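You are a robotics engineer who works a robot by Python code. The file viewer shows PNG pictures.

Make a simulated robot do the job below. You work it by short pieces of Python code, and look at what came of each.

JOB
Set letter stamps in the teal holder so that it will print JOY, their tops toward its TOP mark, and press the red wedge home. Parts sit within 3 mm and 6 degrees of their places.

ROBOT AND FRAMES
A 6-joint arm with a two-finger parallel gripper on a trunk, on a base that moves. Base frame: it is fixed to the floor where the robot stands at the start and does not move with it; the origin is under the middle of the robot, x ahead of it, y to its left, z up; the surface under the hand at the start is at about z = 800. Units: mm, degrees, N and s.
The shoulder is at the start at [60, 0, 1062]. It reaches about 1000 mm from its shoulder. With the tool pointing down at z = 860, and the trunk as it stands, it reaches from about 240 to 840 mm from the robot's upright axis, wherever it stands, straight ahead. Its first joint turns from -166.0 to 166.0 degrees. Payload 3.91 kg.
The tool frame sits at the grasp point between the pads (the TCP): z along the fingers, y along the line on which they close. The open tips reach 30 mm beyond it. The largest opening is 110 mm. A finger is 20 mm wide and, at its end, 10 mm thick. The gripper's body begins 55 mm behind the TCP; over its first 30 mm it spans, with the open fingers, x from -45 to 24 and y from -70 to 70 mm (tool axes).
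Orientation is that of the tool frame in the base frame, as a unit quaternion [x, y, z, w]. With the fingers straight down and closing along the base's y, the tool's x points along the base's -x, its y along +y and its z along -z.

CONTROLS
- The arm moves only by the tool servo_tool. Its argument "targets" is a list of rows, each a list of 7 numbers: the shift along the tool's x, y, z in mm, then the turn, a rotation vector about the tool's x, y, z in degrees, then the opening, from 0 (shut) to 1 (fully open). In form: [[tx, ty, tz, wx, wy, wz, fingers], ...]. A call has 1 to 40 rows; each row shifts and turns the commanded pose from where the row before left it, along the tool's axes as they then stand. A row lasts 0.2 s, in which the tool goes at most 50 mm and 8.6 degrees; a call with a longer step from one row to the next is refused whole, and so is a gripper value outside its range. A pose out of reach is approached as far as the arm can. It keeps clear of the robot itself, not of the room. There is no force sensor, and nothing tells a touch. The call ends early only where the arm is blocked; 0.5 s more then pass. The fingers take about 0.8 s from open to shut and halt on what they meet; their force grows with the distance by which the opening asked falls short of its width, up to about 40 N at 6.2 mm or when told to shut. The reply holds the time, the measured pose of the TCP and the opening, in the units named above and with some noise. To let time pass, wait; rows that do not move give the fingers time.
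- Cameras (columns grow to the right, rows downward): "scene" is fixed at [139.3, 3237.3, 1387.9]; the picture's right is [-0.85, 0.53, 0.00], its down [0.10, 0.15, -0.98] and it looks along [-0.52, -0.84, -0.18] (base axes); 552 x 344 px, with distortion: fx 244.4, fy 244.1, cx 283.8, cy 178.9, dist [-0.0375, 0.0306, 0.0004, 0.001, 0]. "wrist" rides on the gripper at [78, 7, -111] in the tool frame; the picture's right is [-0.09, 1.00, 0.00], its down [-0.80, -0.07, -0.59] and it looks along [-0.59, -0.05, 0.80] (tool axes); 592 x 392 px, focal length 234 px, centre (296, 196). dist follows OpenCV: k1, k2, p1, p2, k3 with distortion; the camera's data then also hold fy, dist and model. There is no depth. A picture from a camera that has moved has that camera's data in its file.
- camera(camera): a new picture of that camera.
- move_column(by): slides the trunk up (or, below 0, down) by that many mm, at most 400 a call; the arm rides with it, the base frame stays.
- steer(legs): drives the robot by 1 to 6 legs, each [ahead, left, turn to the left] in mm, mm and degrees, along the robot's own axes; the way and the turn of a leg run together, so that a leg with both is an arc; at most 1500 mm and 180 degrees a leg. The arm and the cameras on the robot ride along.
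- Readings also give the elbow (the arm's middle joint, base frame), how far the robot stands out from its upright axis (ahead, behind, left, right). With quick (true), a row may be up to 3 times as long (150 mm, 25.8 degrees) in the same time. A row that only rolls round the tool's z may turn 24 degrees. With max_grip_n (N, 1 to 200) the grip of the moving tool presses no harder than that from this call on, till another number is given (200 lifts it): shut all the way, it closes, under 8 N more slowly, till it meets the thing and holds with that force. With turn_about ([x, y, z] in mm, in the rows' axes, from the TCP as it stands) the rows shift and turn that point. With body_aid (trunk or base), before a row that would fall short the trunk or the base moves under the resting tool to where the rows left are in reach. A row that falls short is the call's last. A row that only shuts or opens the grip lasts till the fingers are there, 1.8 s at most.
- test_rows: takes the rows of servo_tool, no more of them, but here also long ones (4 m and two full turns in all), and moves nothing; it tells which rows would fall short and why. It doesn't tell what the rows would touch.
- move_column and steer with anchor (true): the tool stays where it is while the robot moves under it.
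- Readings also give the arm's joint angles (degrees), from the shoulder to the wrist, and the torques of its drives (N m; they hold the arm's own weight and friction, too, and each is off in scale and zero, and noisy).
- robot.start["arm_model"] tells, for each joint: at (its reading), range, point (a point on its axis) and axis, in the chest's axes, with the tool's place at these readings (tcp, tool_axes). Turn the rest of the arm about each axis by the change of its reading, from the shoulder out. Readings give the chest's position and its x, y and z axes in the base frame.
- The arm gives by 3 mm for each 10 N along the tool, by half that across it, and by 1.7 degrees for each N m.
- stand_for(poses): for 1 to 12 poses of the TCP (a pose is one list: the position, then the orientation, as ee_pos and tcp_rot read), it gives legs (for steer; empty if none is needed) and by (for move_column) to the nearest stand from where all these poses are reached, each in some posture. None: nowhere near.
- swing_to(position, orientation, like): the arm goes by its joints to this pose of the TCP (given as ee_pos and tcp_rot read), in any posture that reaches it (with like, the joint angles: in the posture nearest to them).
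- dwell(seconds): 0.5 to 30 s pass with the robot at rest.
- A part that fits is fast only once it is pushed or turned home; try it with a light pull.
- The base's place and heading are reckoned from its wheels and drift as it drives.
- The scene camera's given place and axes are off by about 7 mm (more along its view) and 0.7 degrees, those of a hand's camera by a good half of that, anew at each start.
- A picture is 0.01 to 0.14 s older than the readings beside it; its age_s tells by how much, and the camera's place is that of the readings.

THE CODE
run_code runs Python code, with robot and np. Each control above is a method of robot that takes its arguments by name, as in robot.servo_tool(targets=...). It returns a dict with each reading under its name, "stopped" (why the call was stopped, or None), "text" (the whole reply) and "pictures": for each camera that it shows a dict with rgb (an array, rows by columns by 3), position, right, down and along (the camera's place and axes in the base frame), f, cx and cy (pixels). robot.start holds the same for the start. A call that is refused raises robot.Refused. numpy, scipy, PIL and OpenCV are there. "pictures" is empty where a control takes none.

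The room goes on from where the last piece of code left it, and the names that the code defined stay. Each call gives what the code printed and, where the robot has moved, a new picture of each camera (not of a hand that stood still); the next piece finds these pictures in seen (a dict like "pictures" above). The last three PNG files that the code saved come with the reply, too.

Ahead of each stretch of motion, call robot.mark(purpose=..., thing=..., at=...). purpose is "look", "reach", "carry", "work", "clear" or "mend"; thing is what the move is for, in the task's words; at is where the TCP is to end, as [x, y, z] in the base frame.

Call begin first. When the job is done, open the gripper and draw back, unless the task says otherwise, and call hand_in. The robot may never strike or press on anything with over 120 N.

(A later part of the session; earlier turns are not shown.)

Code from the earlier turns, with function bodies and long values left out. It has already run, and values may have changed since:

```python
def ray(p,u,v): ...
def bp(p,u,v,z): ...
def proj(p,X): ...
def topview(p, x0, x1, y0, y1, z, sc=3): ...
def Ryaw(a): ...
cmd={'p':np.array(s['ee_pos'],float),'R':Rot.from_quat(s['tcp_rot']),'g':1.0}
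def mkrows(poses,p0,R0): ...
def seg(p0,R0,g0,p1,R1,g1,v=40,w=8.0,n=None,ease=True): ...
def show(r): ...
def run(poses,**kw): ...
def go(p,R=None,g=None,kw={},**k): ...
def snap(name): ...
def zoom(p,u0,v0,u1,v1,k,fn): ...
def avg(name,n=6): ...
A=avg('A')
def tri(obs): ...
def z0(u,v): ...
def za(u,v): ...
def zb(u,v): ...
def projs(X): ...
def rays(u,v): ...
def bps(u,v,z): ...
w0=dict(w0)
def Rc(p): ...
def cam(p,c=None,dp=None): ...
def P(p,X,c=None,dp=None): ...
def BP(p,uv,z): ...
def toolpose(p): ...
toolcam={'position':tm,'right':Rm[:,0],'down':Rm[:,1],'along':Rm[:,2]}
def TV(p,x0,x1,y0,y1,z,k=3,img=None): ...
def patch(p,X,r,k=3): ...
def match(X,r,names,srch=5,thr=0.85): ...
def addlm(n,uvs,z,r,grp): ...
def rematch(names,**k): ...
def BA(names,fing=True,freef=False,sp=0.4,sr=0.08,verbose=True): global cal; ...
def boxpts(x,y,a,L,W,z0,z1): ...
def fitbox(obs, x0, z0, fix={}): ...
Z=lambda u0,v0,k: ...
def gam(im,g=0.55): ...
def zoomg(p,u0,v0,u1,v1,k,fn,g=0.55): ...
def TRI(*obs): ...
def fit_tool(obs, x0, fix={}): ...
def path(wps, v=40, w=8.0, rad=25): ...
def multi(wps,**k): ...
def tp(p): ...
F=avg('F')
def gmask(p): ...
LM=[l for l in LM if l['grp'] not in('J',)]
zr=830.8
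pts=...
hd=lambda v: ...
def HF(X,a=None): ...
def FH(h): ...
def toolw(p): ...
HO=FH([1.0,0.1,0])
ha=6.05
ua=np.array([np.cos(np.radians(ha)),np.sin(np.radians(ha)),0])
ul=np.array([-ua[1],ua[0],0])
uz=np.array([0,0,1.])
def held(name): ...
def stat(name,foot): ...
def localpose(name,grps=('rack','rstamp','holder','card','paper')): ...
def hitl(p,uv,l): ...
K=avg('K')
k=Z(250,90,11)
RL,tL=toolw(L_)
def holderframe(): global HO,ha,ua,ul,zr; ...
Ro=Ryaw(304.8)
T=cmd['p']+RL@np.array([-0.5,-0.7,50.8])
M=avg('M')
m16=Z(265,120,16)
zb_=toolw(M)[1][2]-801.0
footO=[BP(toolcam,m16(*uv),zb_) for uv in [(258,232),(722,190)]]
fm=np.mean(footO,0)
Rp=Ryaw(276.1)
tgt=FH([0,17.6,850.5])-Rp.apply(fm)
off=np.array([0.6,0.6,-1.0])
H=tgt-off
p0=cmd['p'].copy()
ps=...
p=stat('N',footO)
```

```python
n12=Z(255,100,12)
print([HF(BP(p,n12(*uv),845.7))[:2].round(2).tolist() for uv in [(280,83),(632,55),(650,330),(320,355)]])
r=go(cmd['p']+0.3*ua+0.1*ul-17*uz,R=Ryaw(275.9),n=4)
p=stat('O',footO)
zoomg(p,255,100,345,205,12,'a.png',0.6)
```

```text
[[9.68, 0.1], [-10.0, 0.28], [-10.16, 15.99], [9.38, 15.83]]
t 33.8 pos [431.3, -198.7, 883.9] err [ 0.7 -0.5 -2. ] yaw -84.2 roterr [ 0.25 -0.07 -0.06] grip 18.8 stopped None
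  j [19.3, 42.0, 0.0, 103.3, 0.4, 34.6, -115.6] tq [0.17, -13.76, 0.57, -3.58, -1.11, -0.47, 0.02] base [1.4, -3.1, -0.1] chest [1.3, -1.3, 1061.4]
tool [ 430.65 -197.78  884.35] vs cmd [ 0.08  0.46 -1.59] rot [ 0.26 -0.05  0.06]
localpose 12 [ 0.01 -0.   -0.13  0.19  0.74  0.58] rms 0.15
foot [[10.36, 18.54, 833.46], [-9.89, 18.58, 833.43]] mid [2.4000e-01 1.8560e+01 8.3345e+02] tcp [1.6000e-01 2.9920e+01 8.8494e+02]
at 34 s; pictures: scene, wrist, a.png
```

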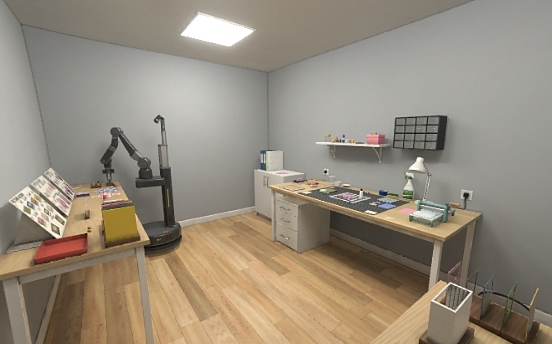

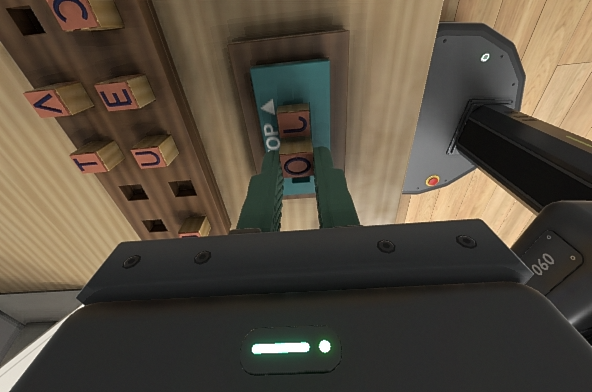

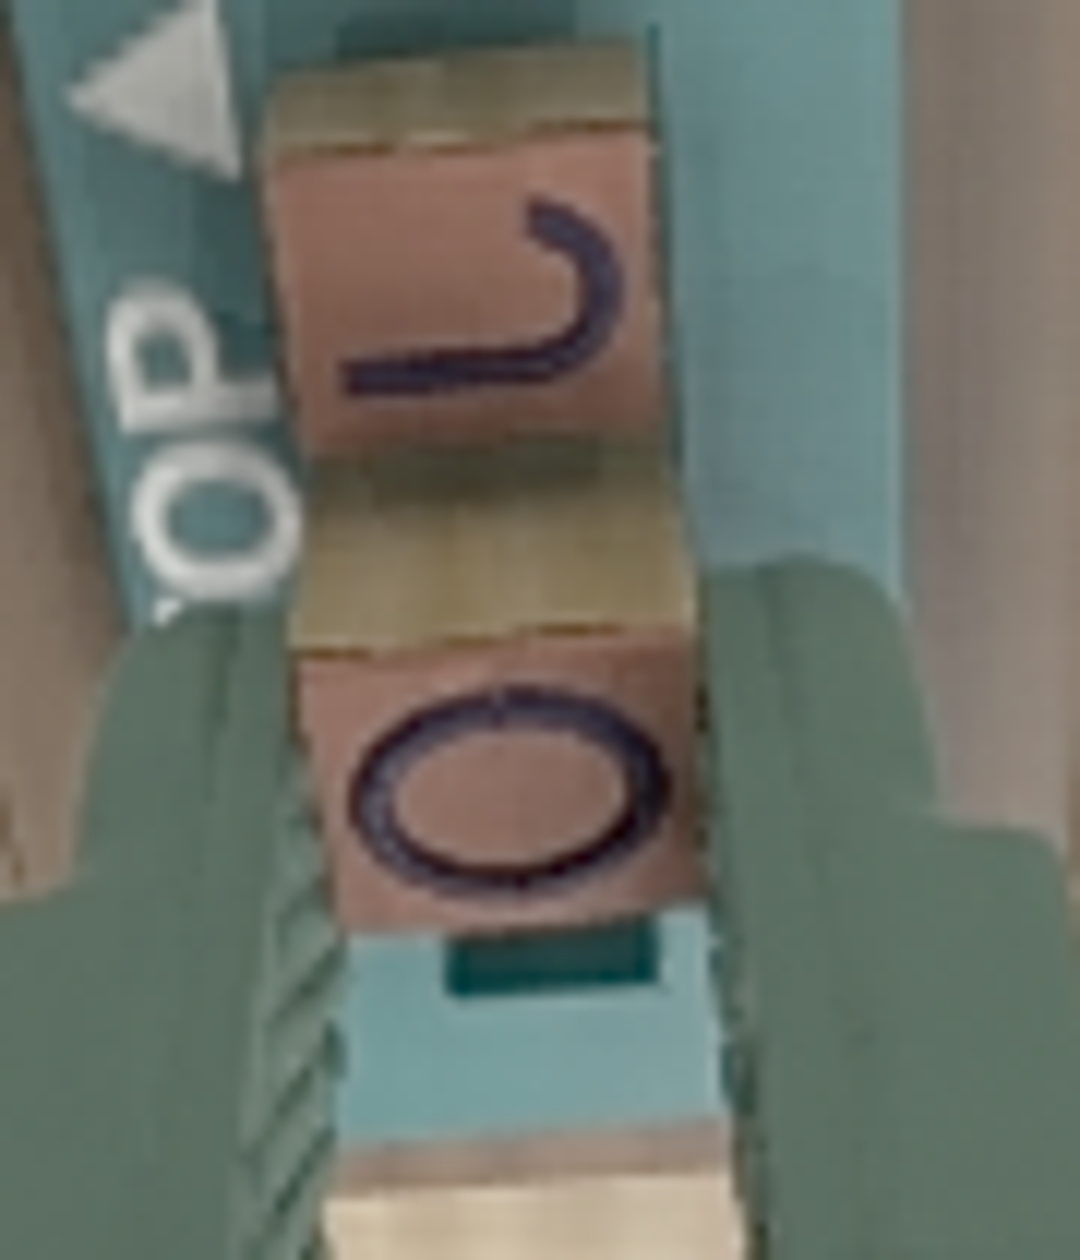

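```python
r=go(cmd['p']-0.3*ua-1.0*ul-9*uz,n=3)
p=stat('P',footO)
zoomg(p,255,100,345,205,12,'a.png',0.6)
```

```text
t 34.8 pos [429.7, -201.2, 874.6] err [-0.7 -1.9 -2.3] yaw -84.2 roterr [ 0.25 -0.07 -0.06] grip 18.8 stopped None
  j [19.5, 43.4, 0.0, 103.2, 0.5, 33.3, -115.9] tq [-0.12, -14.16, 0.36, -4.21, -0.95, -0.41, 0.1] base [1.4, -3.1, -0.1] chest [1.2, -1.3, 1061.4]
tool [ 430.99 -199.39  874.34] vs cmd [ 0.61 -0.13 -2.6 ] rot [ 0.25 -0.19 -0.05]
localpose 12 [ 0.01  0.03 -0.05 -0.19  0.62  0.51] rms 0.16
foot [[10.05, 16.82, 823.41], [-10.2, 16.87, 823.34]] mid [-8.0000e-02  1.6850e+01  8.2337e+02] tcp [-2.4000e-01  2.8230e+01  8.7486e+02]
at 35 s; pictures: scene, wrist, a.png
```

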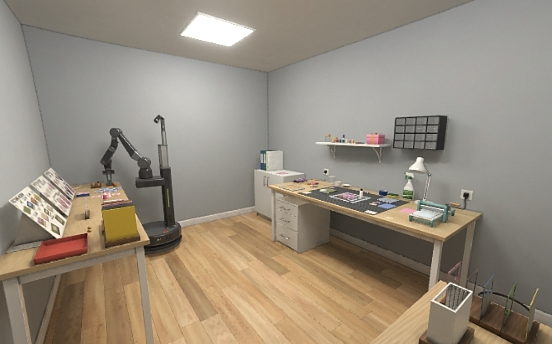

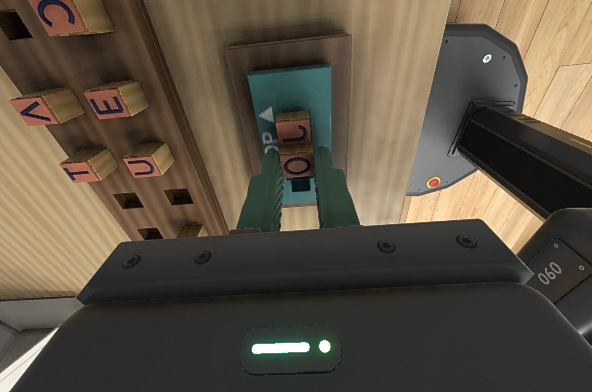

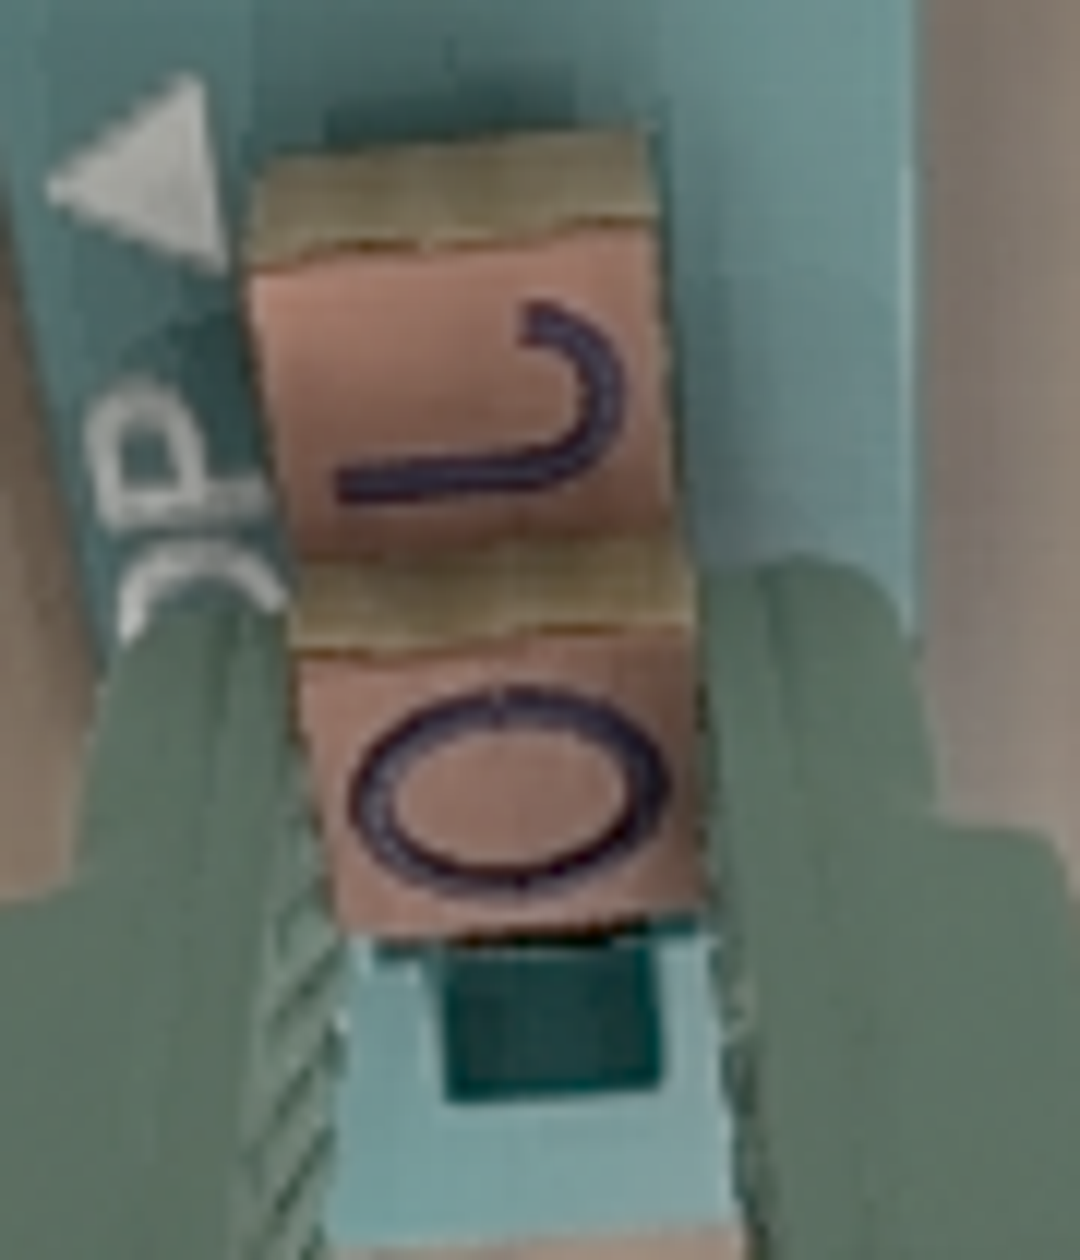

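```python
r=go(cmd['p']-0.8*ul-9.8*uz,n=3)
p=stat('Q',footO)
zoomg(p,255,100,345,215,11,'a.png',0.6)
# Y and wedge from picture A
zoom(A,165,35,230,115,14,'b.png')
```

```text
t 35.7 pos [430.2, -199.4, 864.8] err [-0.3  0.7 -2.3] yaw -84.2 roterr [ 0.25 -0.07 -0.06] grip 18.8 stopped None
  j [19.6, 44.8, 0.0, 103.2, 0.5, 32.0, -115.9] tq [0.39, -13.97, 0.88, -3.84, -1.01, -0.28, 0.04] base [1.4, -3.1, -0.1] chest [1.3, -1.3, 1061.4]
tool [ 430.18 -199.83  865.19] vs cmd [-0.29  0.23 -1.95] rot [ 0.28 -0.02  0.08]
localpose 9 [ 0.08 -0.02 -0.1   0.83  0.5  -0.26] rms 0.15
foot [[10.29, 16.47, 813.53], [-9.96, 16.49, 813.51]] mid [1.6000e-01 1.6480e+01 8.1352e+02] tcp [8.0000e-02 2.7760e+01 8.6503e+02]
at 36 s; pictures: scene, wrist, a.png, b.png
```

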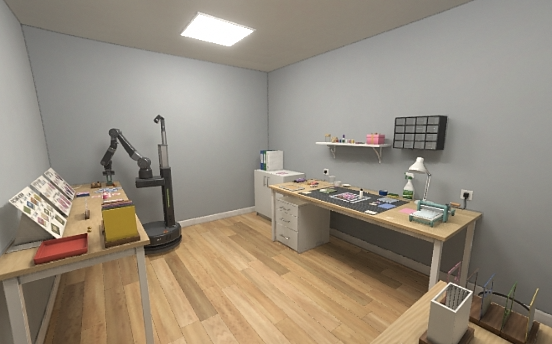

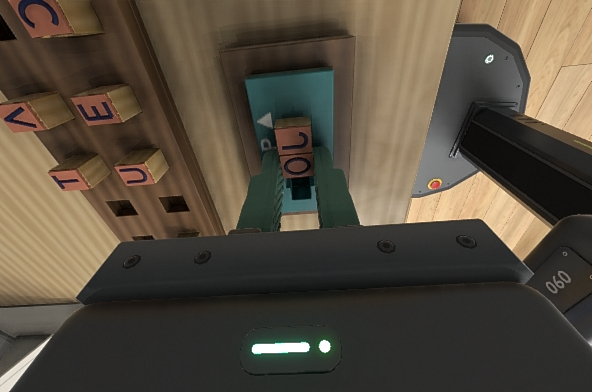

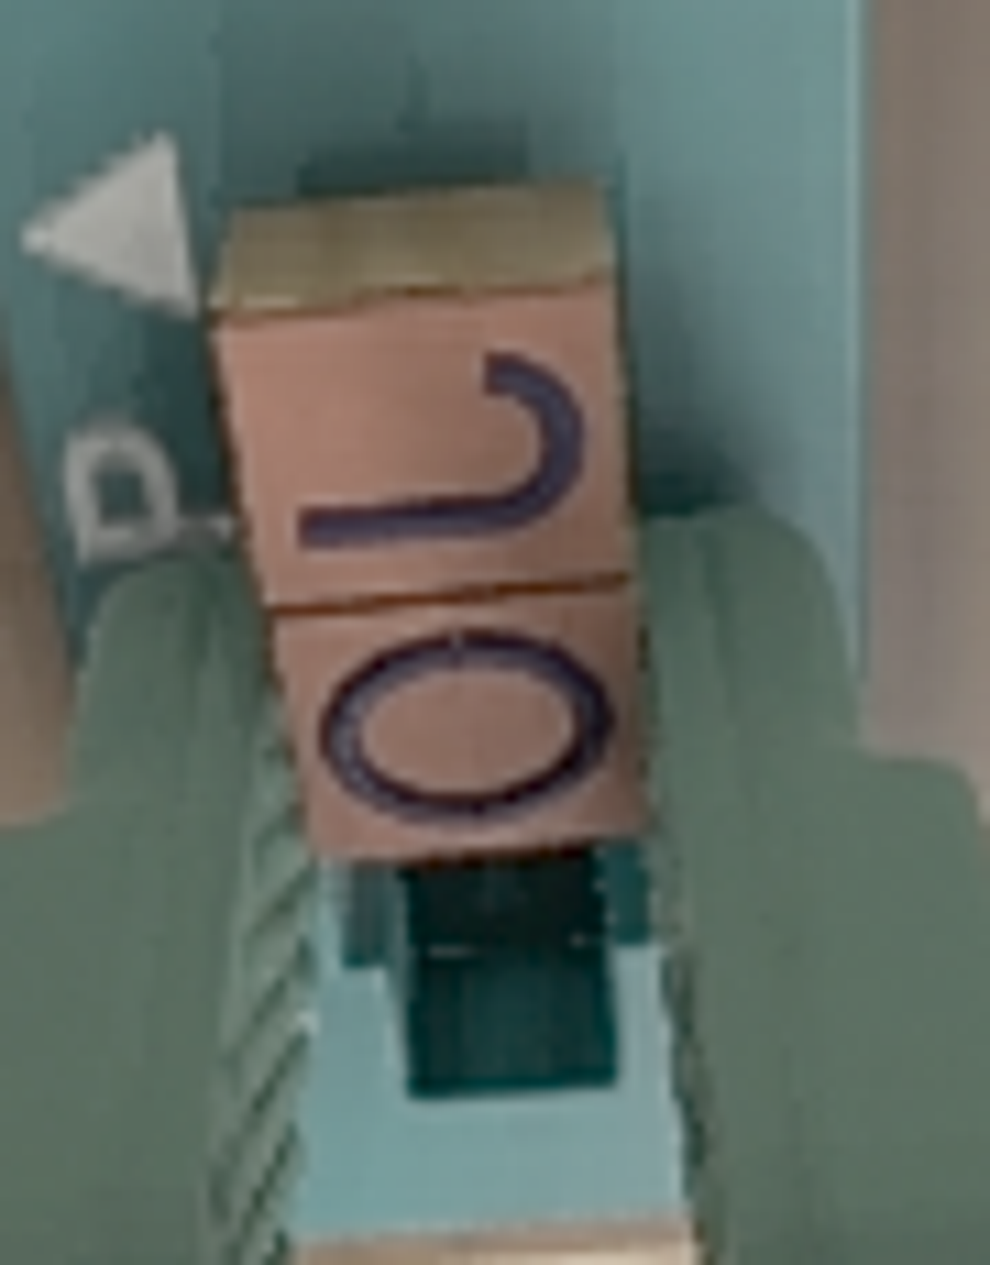

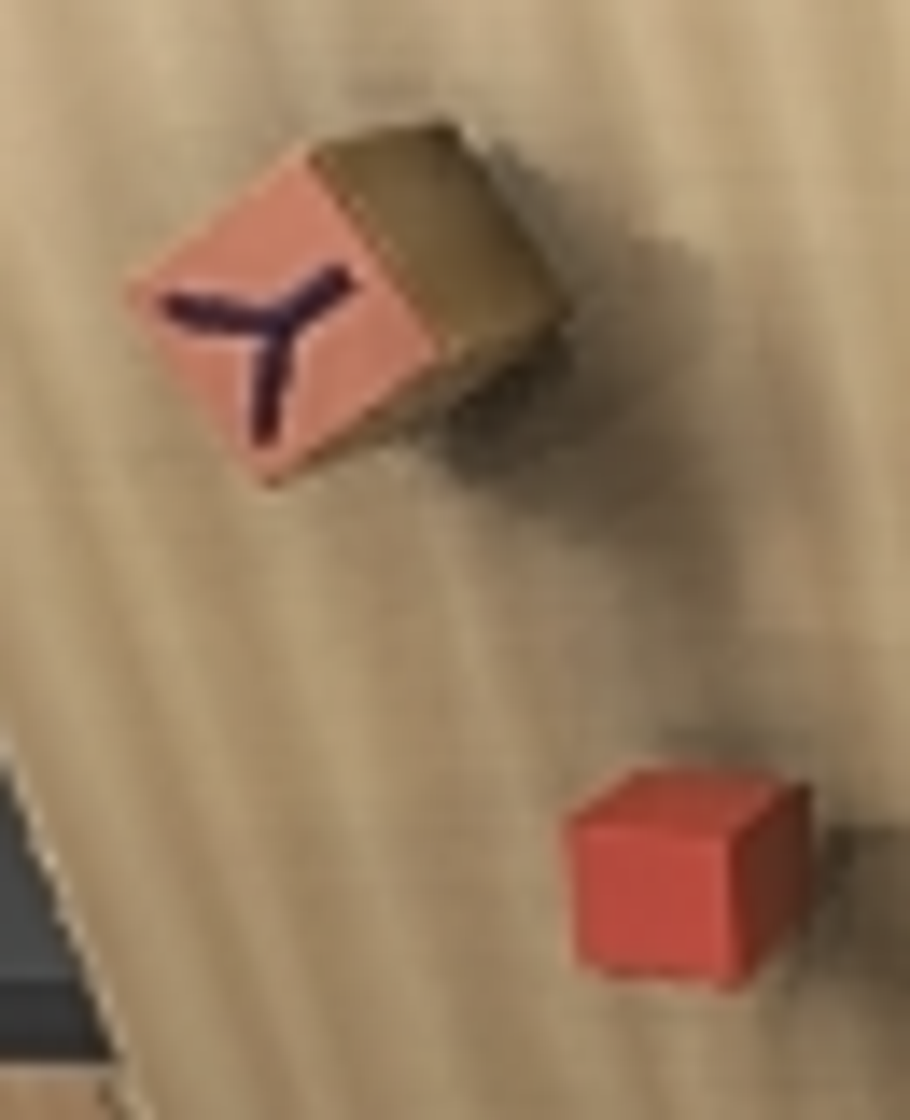

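```python
y14=Z(165,35,14)
obs=[(A,y14(122,293),1),(A,y14(308,146),1),(A,y14(445,352),1),(A,y14(268,488),1),(A,y14(445,122),0),(A,y14(570,312),0)]
Yb=fitbox(obs,[366,-36,30,20,16,832.8],800.6,fix={5:832.8})
robot.mark(purpose='clear',thing='letter stamp O',at=(cmd['p']+38*uz).tolist())
p0=cmd['p'].copy(); Rp=cmd['R']
r=run([(p0,Rp,36/110),(p0,Rp,36/110),(p0+6*uz,Rp,36/110),(p0+22*uz,Rp,36/110),(p0+38*uz+[-1,3,0],Rp,36/110)])
```

```text
box x,y,a,L,W,ztop [366.96 -37.8   30.2   18.82  15.29 832.8 ] rms 0.21
t 37.6 pos [430.5, -197.6, 902.5] err [ 1.  -0.5 -2.6] yaw -84.0 roterr [ 0.25 -0.07  0.1 ] grip 35.7 stopped None
  j [19.3, 39.6, 0.0, 103.2, 0.4, 37.2, -115.5] tq [0.01, -13.63, 0.4, -3.85, -0.96, -0.27, -0.07] base [1.4, -3.1, -0.1] chest [1.0, -1.2, 1061.4]
at 38 s; pictures: scene, wrist
```

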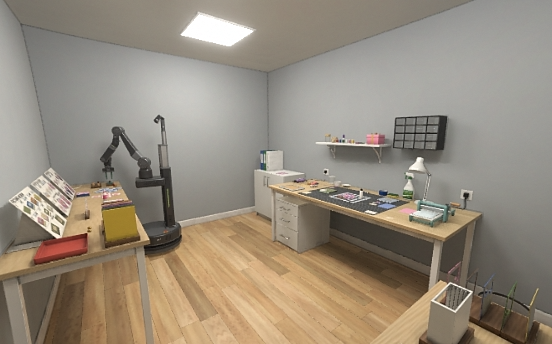

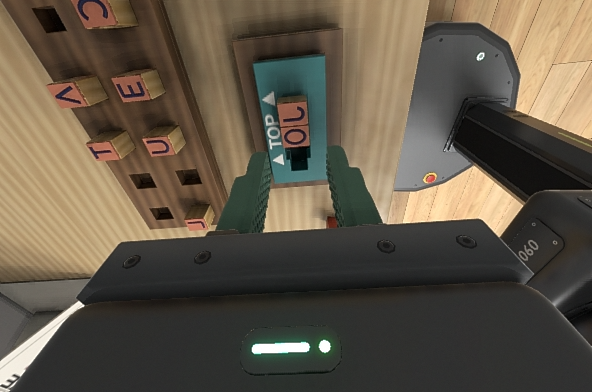

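```python
R_=avg('R'); tp(R_); localpose('R')
zoomg(R_,250,80,350,190,11,'a.png',0.6)
Ry=Ryaw(Yb[2]+270); HY=np.array([Yb[0],Yb[1],905])+3.3*Ry.apply([1,0,0])
robot.mark(purpose='reach',thing='letter stamp Y',at=[HY[0],HY[1],853])
ps=seg(cmd['p'],cmd['R'],cmd['g'],HY,Ry,36/110,v=45,w=8.4)
print(robot.test_rows(targets=mkrows(ps,cmd['p'],cmd['R']))['text'])
r=run(ps)
```

```text
tool [ 429.76 -196.77  901.66] vs cmd [ 0.29  0.29 -3.48] rot [ 0.26 -0.07  0.02]
localpose 15 [ 0.02 -0.03 -0.05 -0.13  0.19  1.41] rms 0.11
every row is in reach
t 39.1 pos [366.6, -39.7, 903.2] err [-2.   1.  -1.8] yaw -59.8 roterr [ 0.21  0.14 -0.04] grip 35.7 stopped None
  j [-4.8, 32.1, 0.0, 121.3, 0.3, 26.7, -115.7] tq [0.14, -9.69, 0.75, -3.09, -1.0, -0.38, 0.25] base [1.4, -3.1, -0.1] chest [1.2, -0.8, 1063.0]
at 39 s; pictures: scene, wrist, a.png
```

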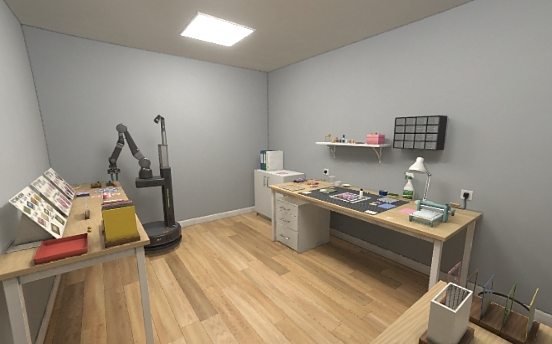

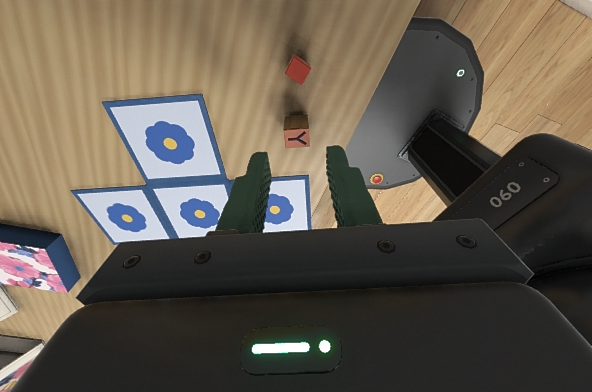

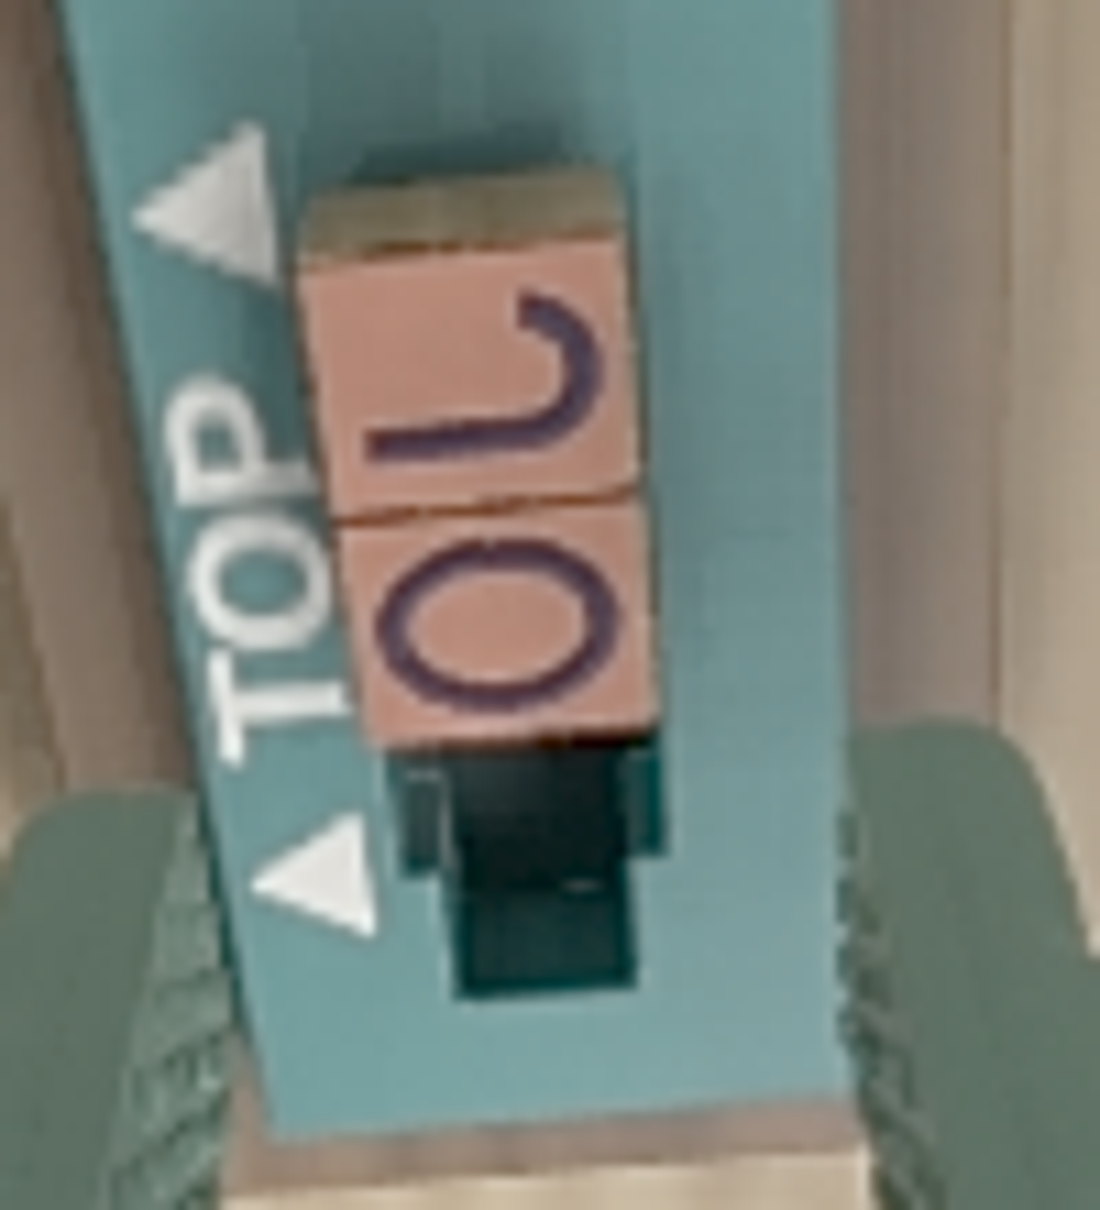

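```python
k2=Z(250,80,11)
print('tops',[HF(BP(R_,k2(*uv),845.7))[:2].round(2).tolist() for uv in [(298,268),(626,238),(335,522),(642,492),(370,752),(660,730)]])
print('rim',[HF(BP(R_,k2(*uv),zr))[:2].round(2).tolist() for uv in [(404,877),(668,857),(455,1003),(638,990)]])
S_=avg('S'); tp(S_); localpose('S',grps=('card',))
zoomg(S_,265,95,335,165,16,'a.png',0.8)
zoomg(S_,270,40,330,100,18,'b.png',0.7)
```

```text
tops [[9.72, 0.36], [-10.29, 0.49], [9.6, 16.28], [-10.26, 16.18], [9.39, 32.46], [-10.43, 32.7]]
rim [[9.59, 49.67], [-10.68, 49.87], [6.89, 61.15], [-7.65, 61.33]]
tool [367.29 -37.21 903.85] vs cmd [-1.33  3.45 -1.15] rot [ 0.23  0.11 -0.01]
localpose 7 [-0.04  0.02  0.07  0.25 -1.15 -0.35] rms 0.12
at 39 s; pictures: a.png, b.png
```

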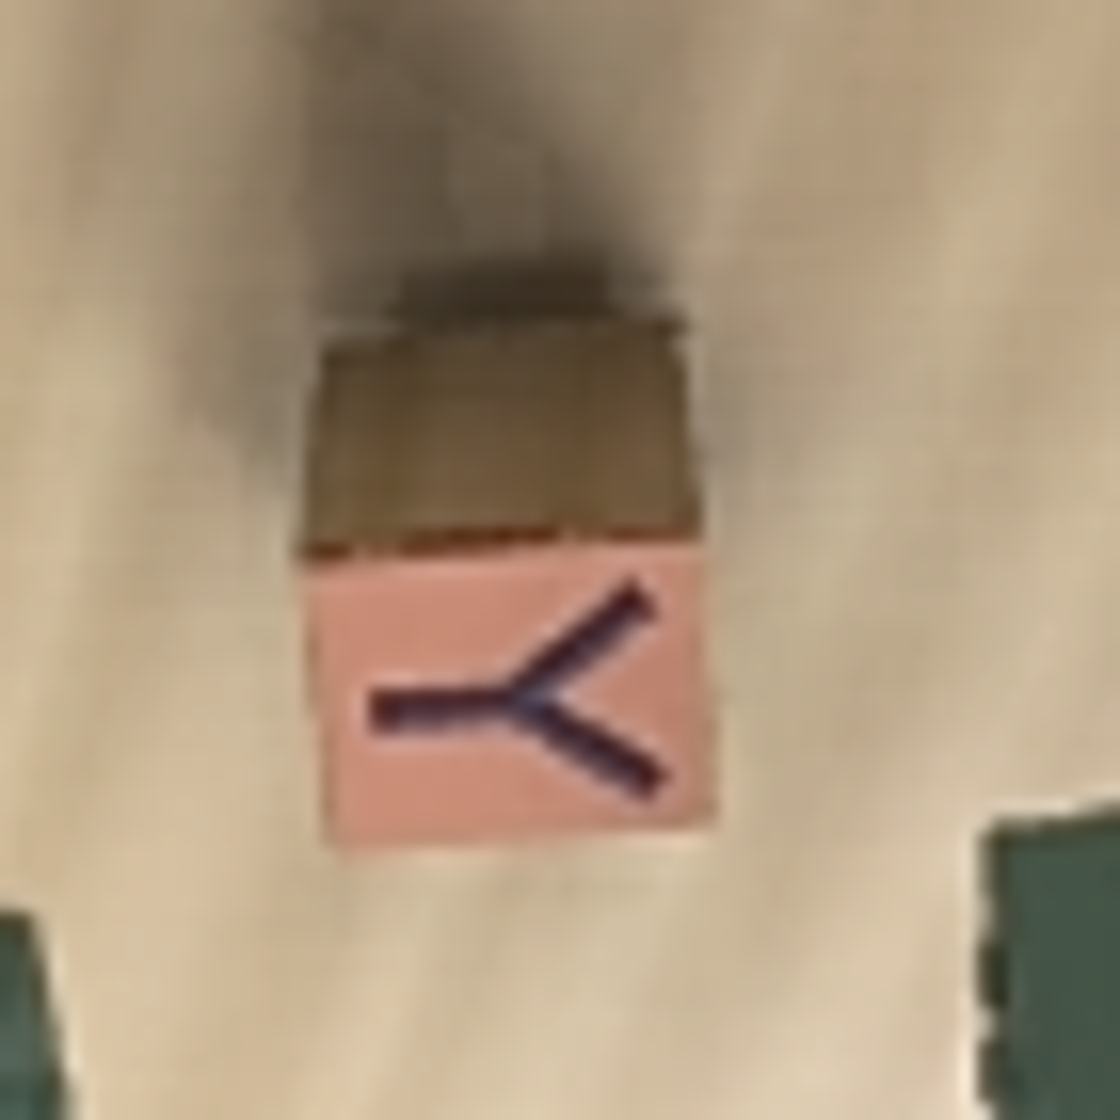

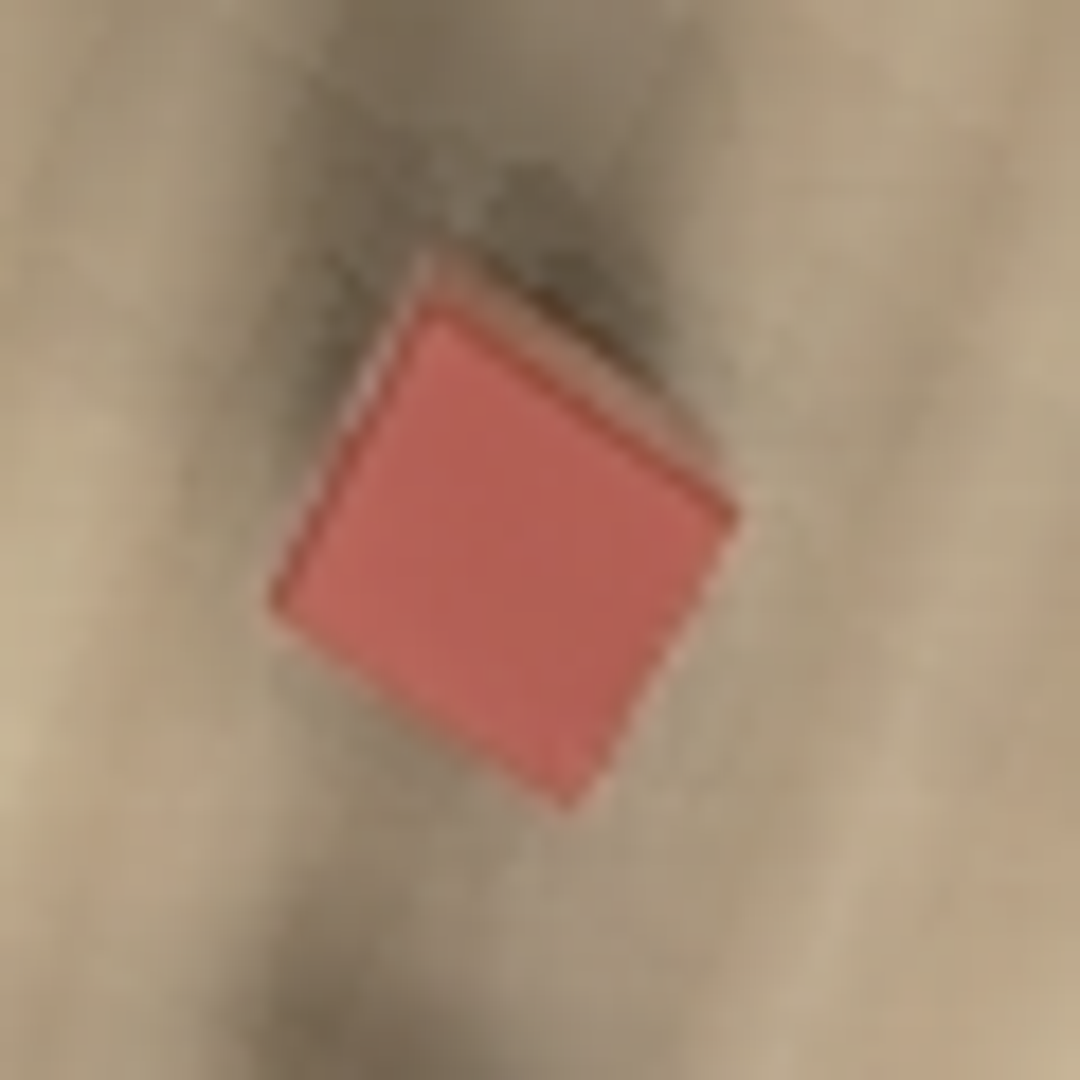

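```python
s16=Z(265,95,16)
obs=[(S_,s16(298,560),1),(S_,s16(706,535),1),(S_,s16(720,822),1),(S_,s16(333,858),1),(S_,s16(325,345),0),(S_,s16(685,320),0)]
Yb=fitbox(obs,[366,-37,30,20,16,832.8],800.6)
Yb=fitbox(obs,[366,-37,30,20,16,832.8],800.6,fix={5:832.7})
RS,tS=toolw(S_); yt=RS.T@(np.array([Yb[0],Yb[1],Yb[5]])-tS); print('Y top in tool',yt.round(2),'tool yaw',hd(RS[:,0]))
s18=Z(270,40,18)
wc=[TRI((S_,s18(*u1)),(A,y14(*u2))) for u1,u2 in [((268,608),(730,838)),((570,818),(565,822)),((745,512),(578,968)),((430,295),(740,995))]]
print(wc)
Ry=Ryaw(Yb[2]+270)
T=cmd['p']+RS@(yt-np.array([-3.5,0.3,19.0]))
print(T)
ps=seg(cmd['p'],cmd['R'],cmd['g'],T,Ry,36/110,n=5)+[(T,Ry,36/110),(T,Ry,0.0)]
r=run(ps,max_grip_n=25)
U=avg('U'); held('U'); tp(U); localpose('U',grps=('card',)); print(toolw(U)[1])
zoomg(U,265,125,335,195,16,'a.png',0.7)
zoomg(U,265,45,335,115,16,'b.png',0.7)
```

```text
box x,y,a,L,W,ztop [366.99 -37.92  29.36  19.76  15.29 832.8 ] rms 0.16
box x,y,a,L,W,ztop [366.98 -37.89  29.35  19.77  15.32 832.7 ] rms 0.15
Y top in tool [-4.600e-01  7.000e-02  7.076e+01] tool yaw -59.74107329019926
[(array([393.9, -75.6, 829.9]), 0.22), (array([380.5, -74.1, 831.4]), 0.02), (array([379. , -86.2, 830.6]), 0.19), (array([392.8, -87.8, 831.9]), 0.04)]
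[370.23662926 -42.99185812 853.22976121]
t 41.8 pos [370.3, -41.9, 850.7] err [ 0.1  1.1 -2.5] yaw -60.4 roterr [0.   0.   0.23] grip 18.9 stopped None
  j [-4.3, 41.9, 0.0, 121.4, 0.0, 16.7, -115.4] tq [0.65, -11.99, 0.79, -1.31, -0.57, -0.41, 0.0] base [1.4, -3.1, -0.1] chest [1.5, -0.7, 1063.0]
tool [369.45 -41.48 851.78] vs cmd [-0.79  1.51 -1.45] rot [0.04 0.06 0.31]
localpose 4 [-0.01 -0.01  0.11  1.35  0.04 -0.76] rms 0.1
[370.68140714 -41.5172165  851.01005492]
at 42 s; pictures: scene, wrist, a.png, b.png
```

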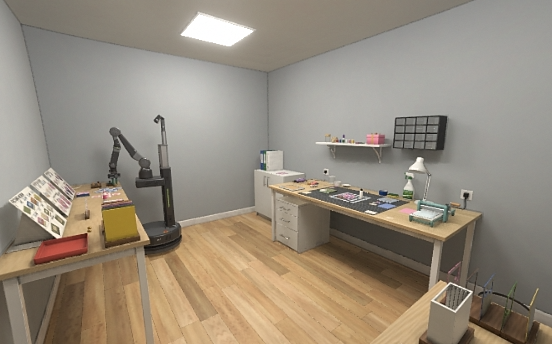

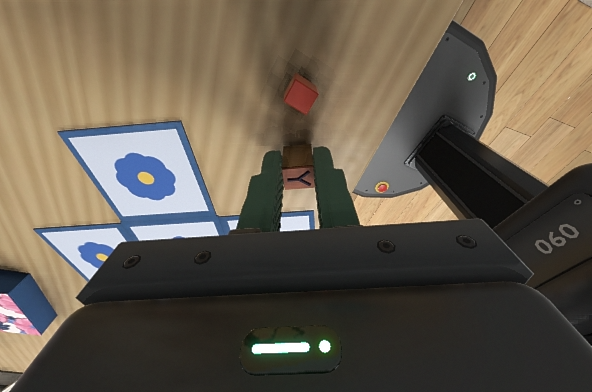

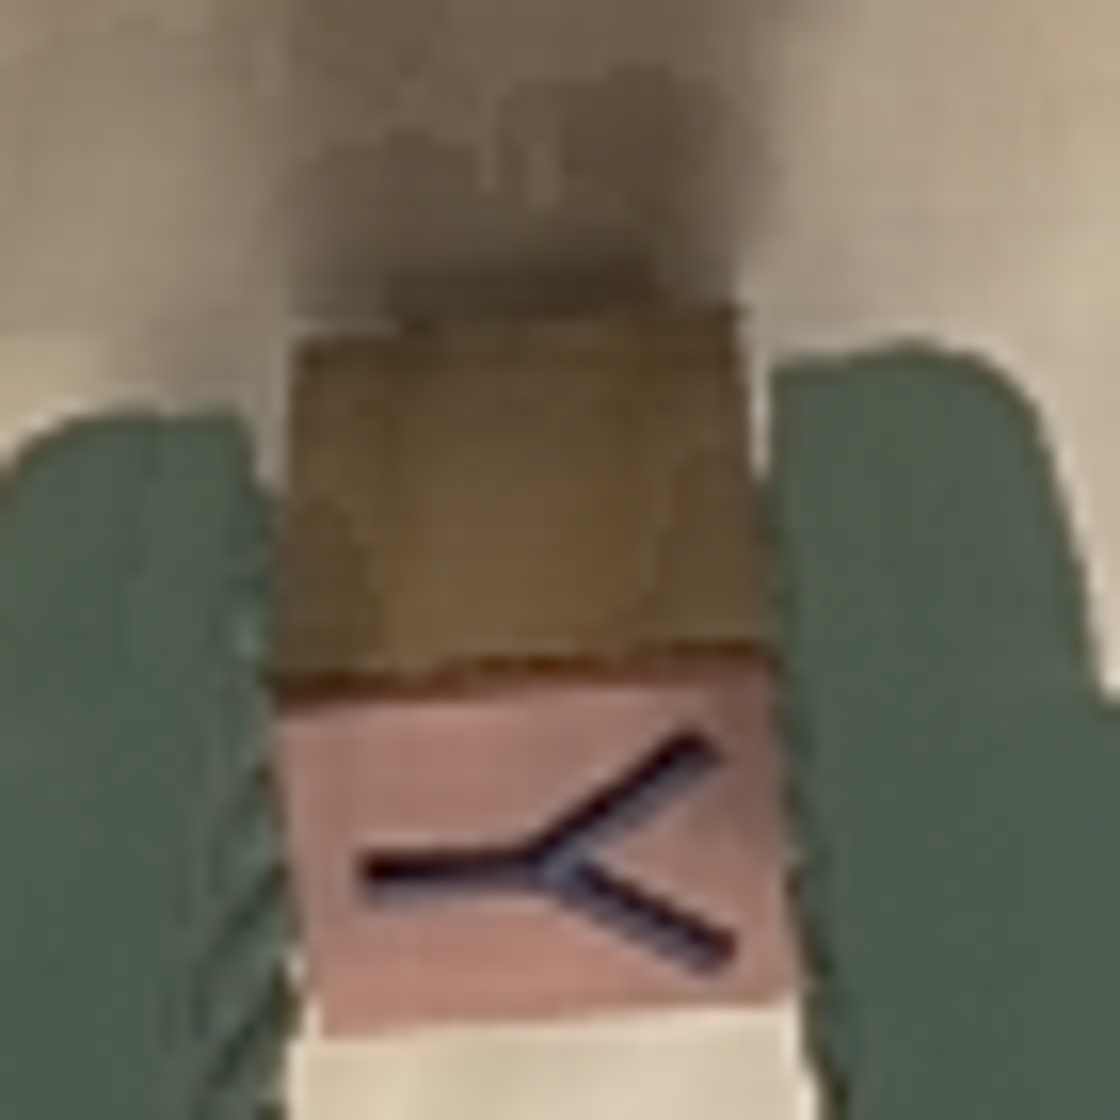

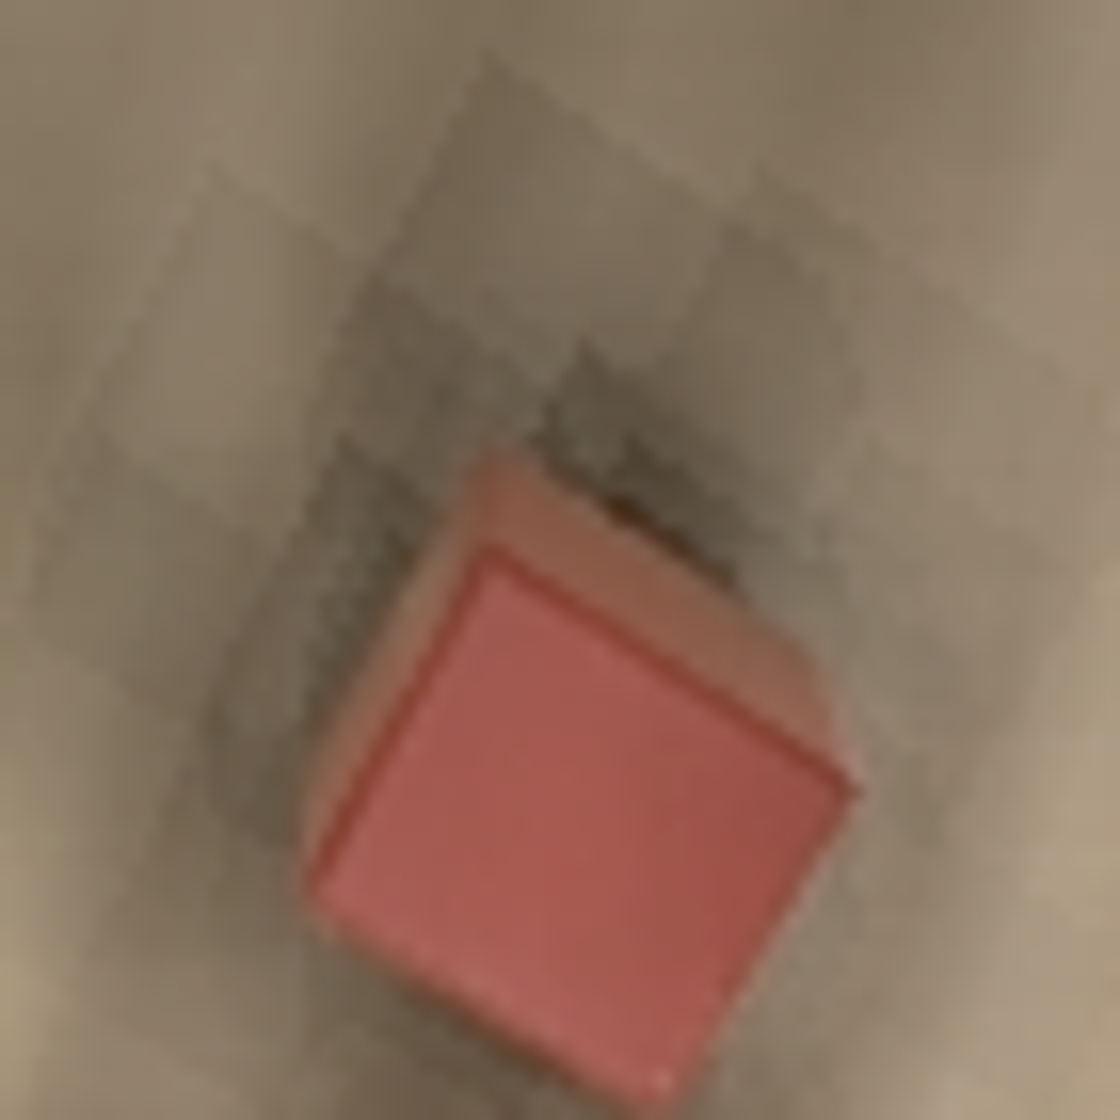

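```python
u16=Z(265,125,16)
zb_=toolw(U)[1][2]-800.6; print('foot z',zb_)
footY=[BP(toolcam,u16(*uv),zb_) for uv in [(297,343),(742,305)]]; print(np.round(footY,2))
for zt_ in (zb_-33,zb_-32,zb_-31): print(round(zt_,1),[BP(toolcam,u16(*uv),zt_).round(2).tolist() for uv in [(520,680),(560,1020)]])
w16=Z(265,45,16)
top=[(w16(303,897),s18(268,608),y14(730,838)),(w16(660,1128),s18(570,818),y14(565,822)),(w16(865,793),s18(745,512),y14(578,968)),(w16(487,540),s18(430,295),y14(740,995))]
Wt=np.array([TRI((U,a_),(S_,b_),(A,c_))[0] for a_,b_,c_ in top]); print(Wt)
zw=Wt[:,2].mean(); Wt=np.array([BP(U,a_,zw) for a_,b_,c_ in top]); print(Wt.round(2),[ (round(np.linalg.norm(Wt[i]-Wt[i-1]),2),round(hd(Wt[i]-Wt[i-1]),1)) for i in range(4)])
print('bottom U',[BP(U,w16(*uv),800.6).round(1).tolist() for uv in [(492,437),(815,660),(318,775)]])
print('bottom A',[BP(A,y14(*uv),800.6).round(1).tolist() for uv in [(648,765),(812,782),(815,900)]])
zoomg(w0,38,160,80,190,26,'a.png',0.7)
```

```text
foot z 50.41005491924375
[[ 2.99 -9.48 50.41]
 [ 2.98 10.43 50.41]]
17.4 [[3.55, 0.42, 17.41], [-11.98, 0.65, 17.41]]
18.4 [[2.99, 0.37, 18.41], [-12.67, 0.6, 18.41]]
19.4 [[2.42, 0.33, 19.41], [-13.36, 0.56, 19.41]]
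[[393.9 -75.6 829.9]
 [380.5 -74.1 831.4]
 [379.1 -86.2 831. ]
 [392.9 -87.8 831.7]]
[[394.01 -75.85 831.  ]
 [380.39 -74.   831.  ]
 [379.1  -86.1  831.  ]
 [392.94 -87.75 831.  ]] [(np.float64(11.94), np.float64(84.9)), (np.float64(13.75), np.float64(172.3)), (np.float64(12.17), np.float64(-96.1)), (np.float64(13.94), np.float64(-6.8))]
bottom U [[392.1, -86.2, 800.6], [377.6, -84.3, 800.6], [393.4, -72.6, 800.6]]
bottom A [[378.0, -76.0, 800.6], [392.9, -77.2, 800.6], [391.4, -87.6, 800.6]]
at 42 s; pictures: a.png
```

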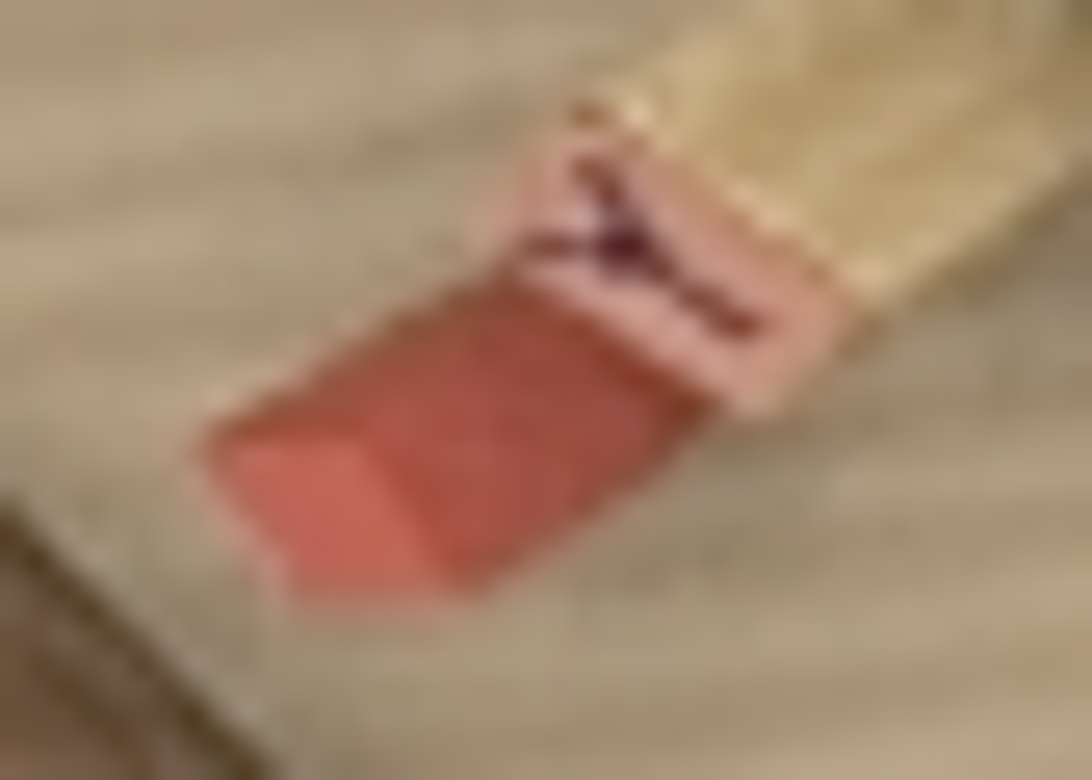

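```python
fm=np.mean(footY,0)
Rp=Ryaw(96.0)
tgt=FH([-0.2,49.2,850.5])-Rp.apply(fm)
H=tgt-np.array([0.3,0.6,-1.5]); print(H)
p0=cmd['p'].copy(); Ry=cmd['R']; y0=Yb[2]+270
ps=multi([(p0+[0,0,12],Ry,0,dict(n=1)),(p0+[0,0,36],Ry,0,dict(n=1))])
pa=p0+[0,0,36]; n=25
for i in range(1,n+1):
    t=i/n; sm=t*t*(3-2*t)
    q=pa+(H+[0,0,6]-pa)*sm; q[2]=pa[2]+(H[2]+6-pa[2])*t+22*np.sin(np.pi*t**0.6)
    ps.append((q,Ryaw(y0+(96.0-y0)*t),0))
ps+=[(H+[0,0,2],Rp,0),(H,Rp,0)]
print(len(ps),robot.test_rows(targets=mkrows(ps,cmd['p'],cmd['R']))['text'])
print(np.round([x[0] for x in ps][::3]))
```

```text
[ 428.17436645 -181.50634022  902.41005492]
29 every row is in reach
[[ 370.  -43.  865.]
 [ 371.  -46.  905.]
 [ 376.  -57.  914.]
 [ 384.  -76.  917.]
 [ 394. -100.  918.]
 [ 404. -125.  918.]
 [ 414. -148.  916.]
 [ 422. -167.  913.]
 [ 427. -179.  910.]
 [ 428. -182.  904.]]
at 42 s; pictures: scene, wrist
```

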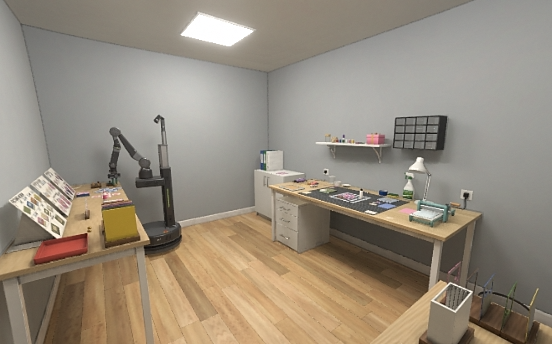

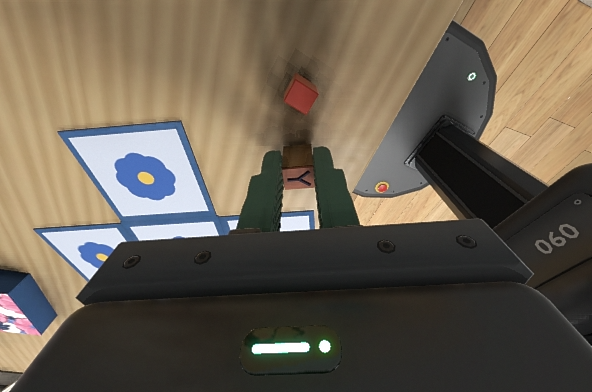

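```python
robot.mark(purpose='carry',thing='letter stamp Y',at=[H[0],H[1],865])
r=run(ps)
```

```text
t 47.9 pos [429.5, -182.6, 899.4] err [ 1.3 -1.1 -3. ] yaw 96.2 roterr [0.4  0.1  0.16] grip 18.9 stopped None
  j [17.4, 39.4, 0.0, 104.5, 0.5, 36.3, 66.0] tq [-0.23, -13.67, 0.27, -3.79, -1.02, -0.46, 0.0] base [1.4, -3.1, -0.1] chest [1.6, -1.3, 1063.0]
at 48 s; pictures: scene, wrist
```

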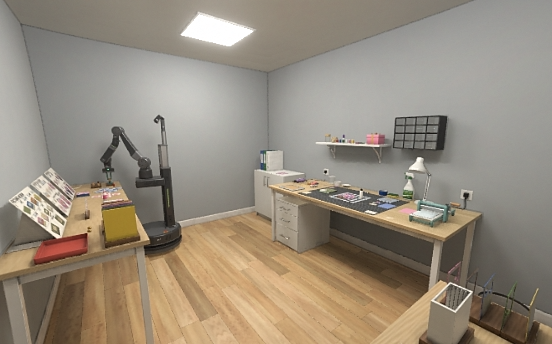

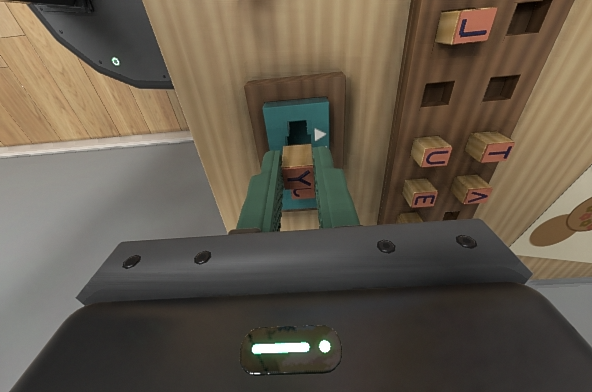

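```python
p=stat('V',footY)
zoomg(p,255,100,345,215,11,'a.png',0.6)
zoom(p,0,0,592,260,3,'b.png')
```

```text
tool [ 427.37 -181.75  900.3 ] vs cmd [-0.81 -0.25 -2.11] rot [0.29 0.31 0.21]
localpose 11 [ 0.04  0.01 -0.12  0.69  0.85  0.25] rms 0.17
foot [[-11.01, 49.66, 850.15], [8.9, 49.66, 850.05]] mid [ -1.06  49.66 850.1 ] tcp [ -1.28  46.35 900.49]
at 48 s; pictures: a.png, b.png
```

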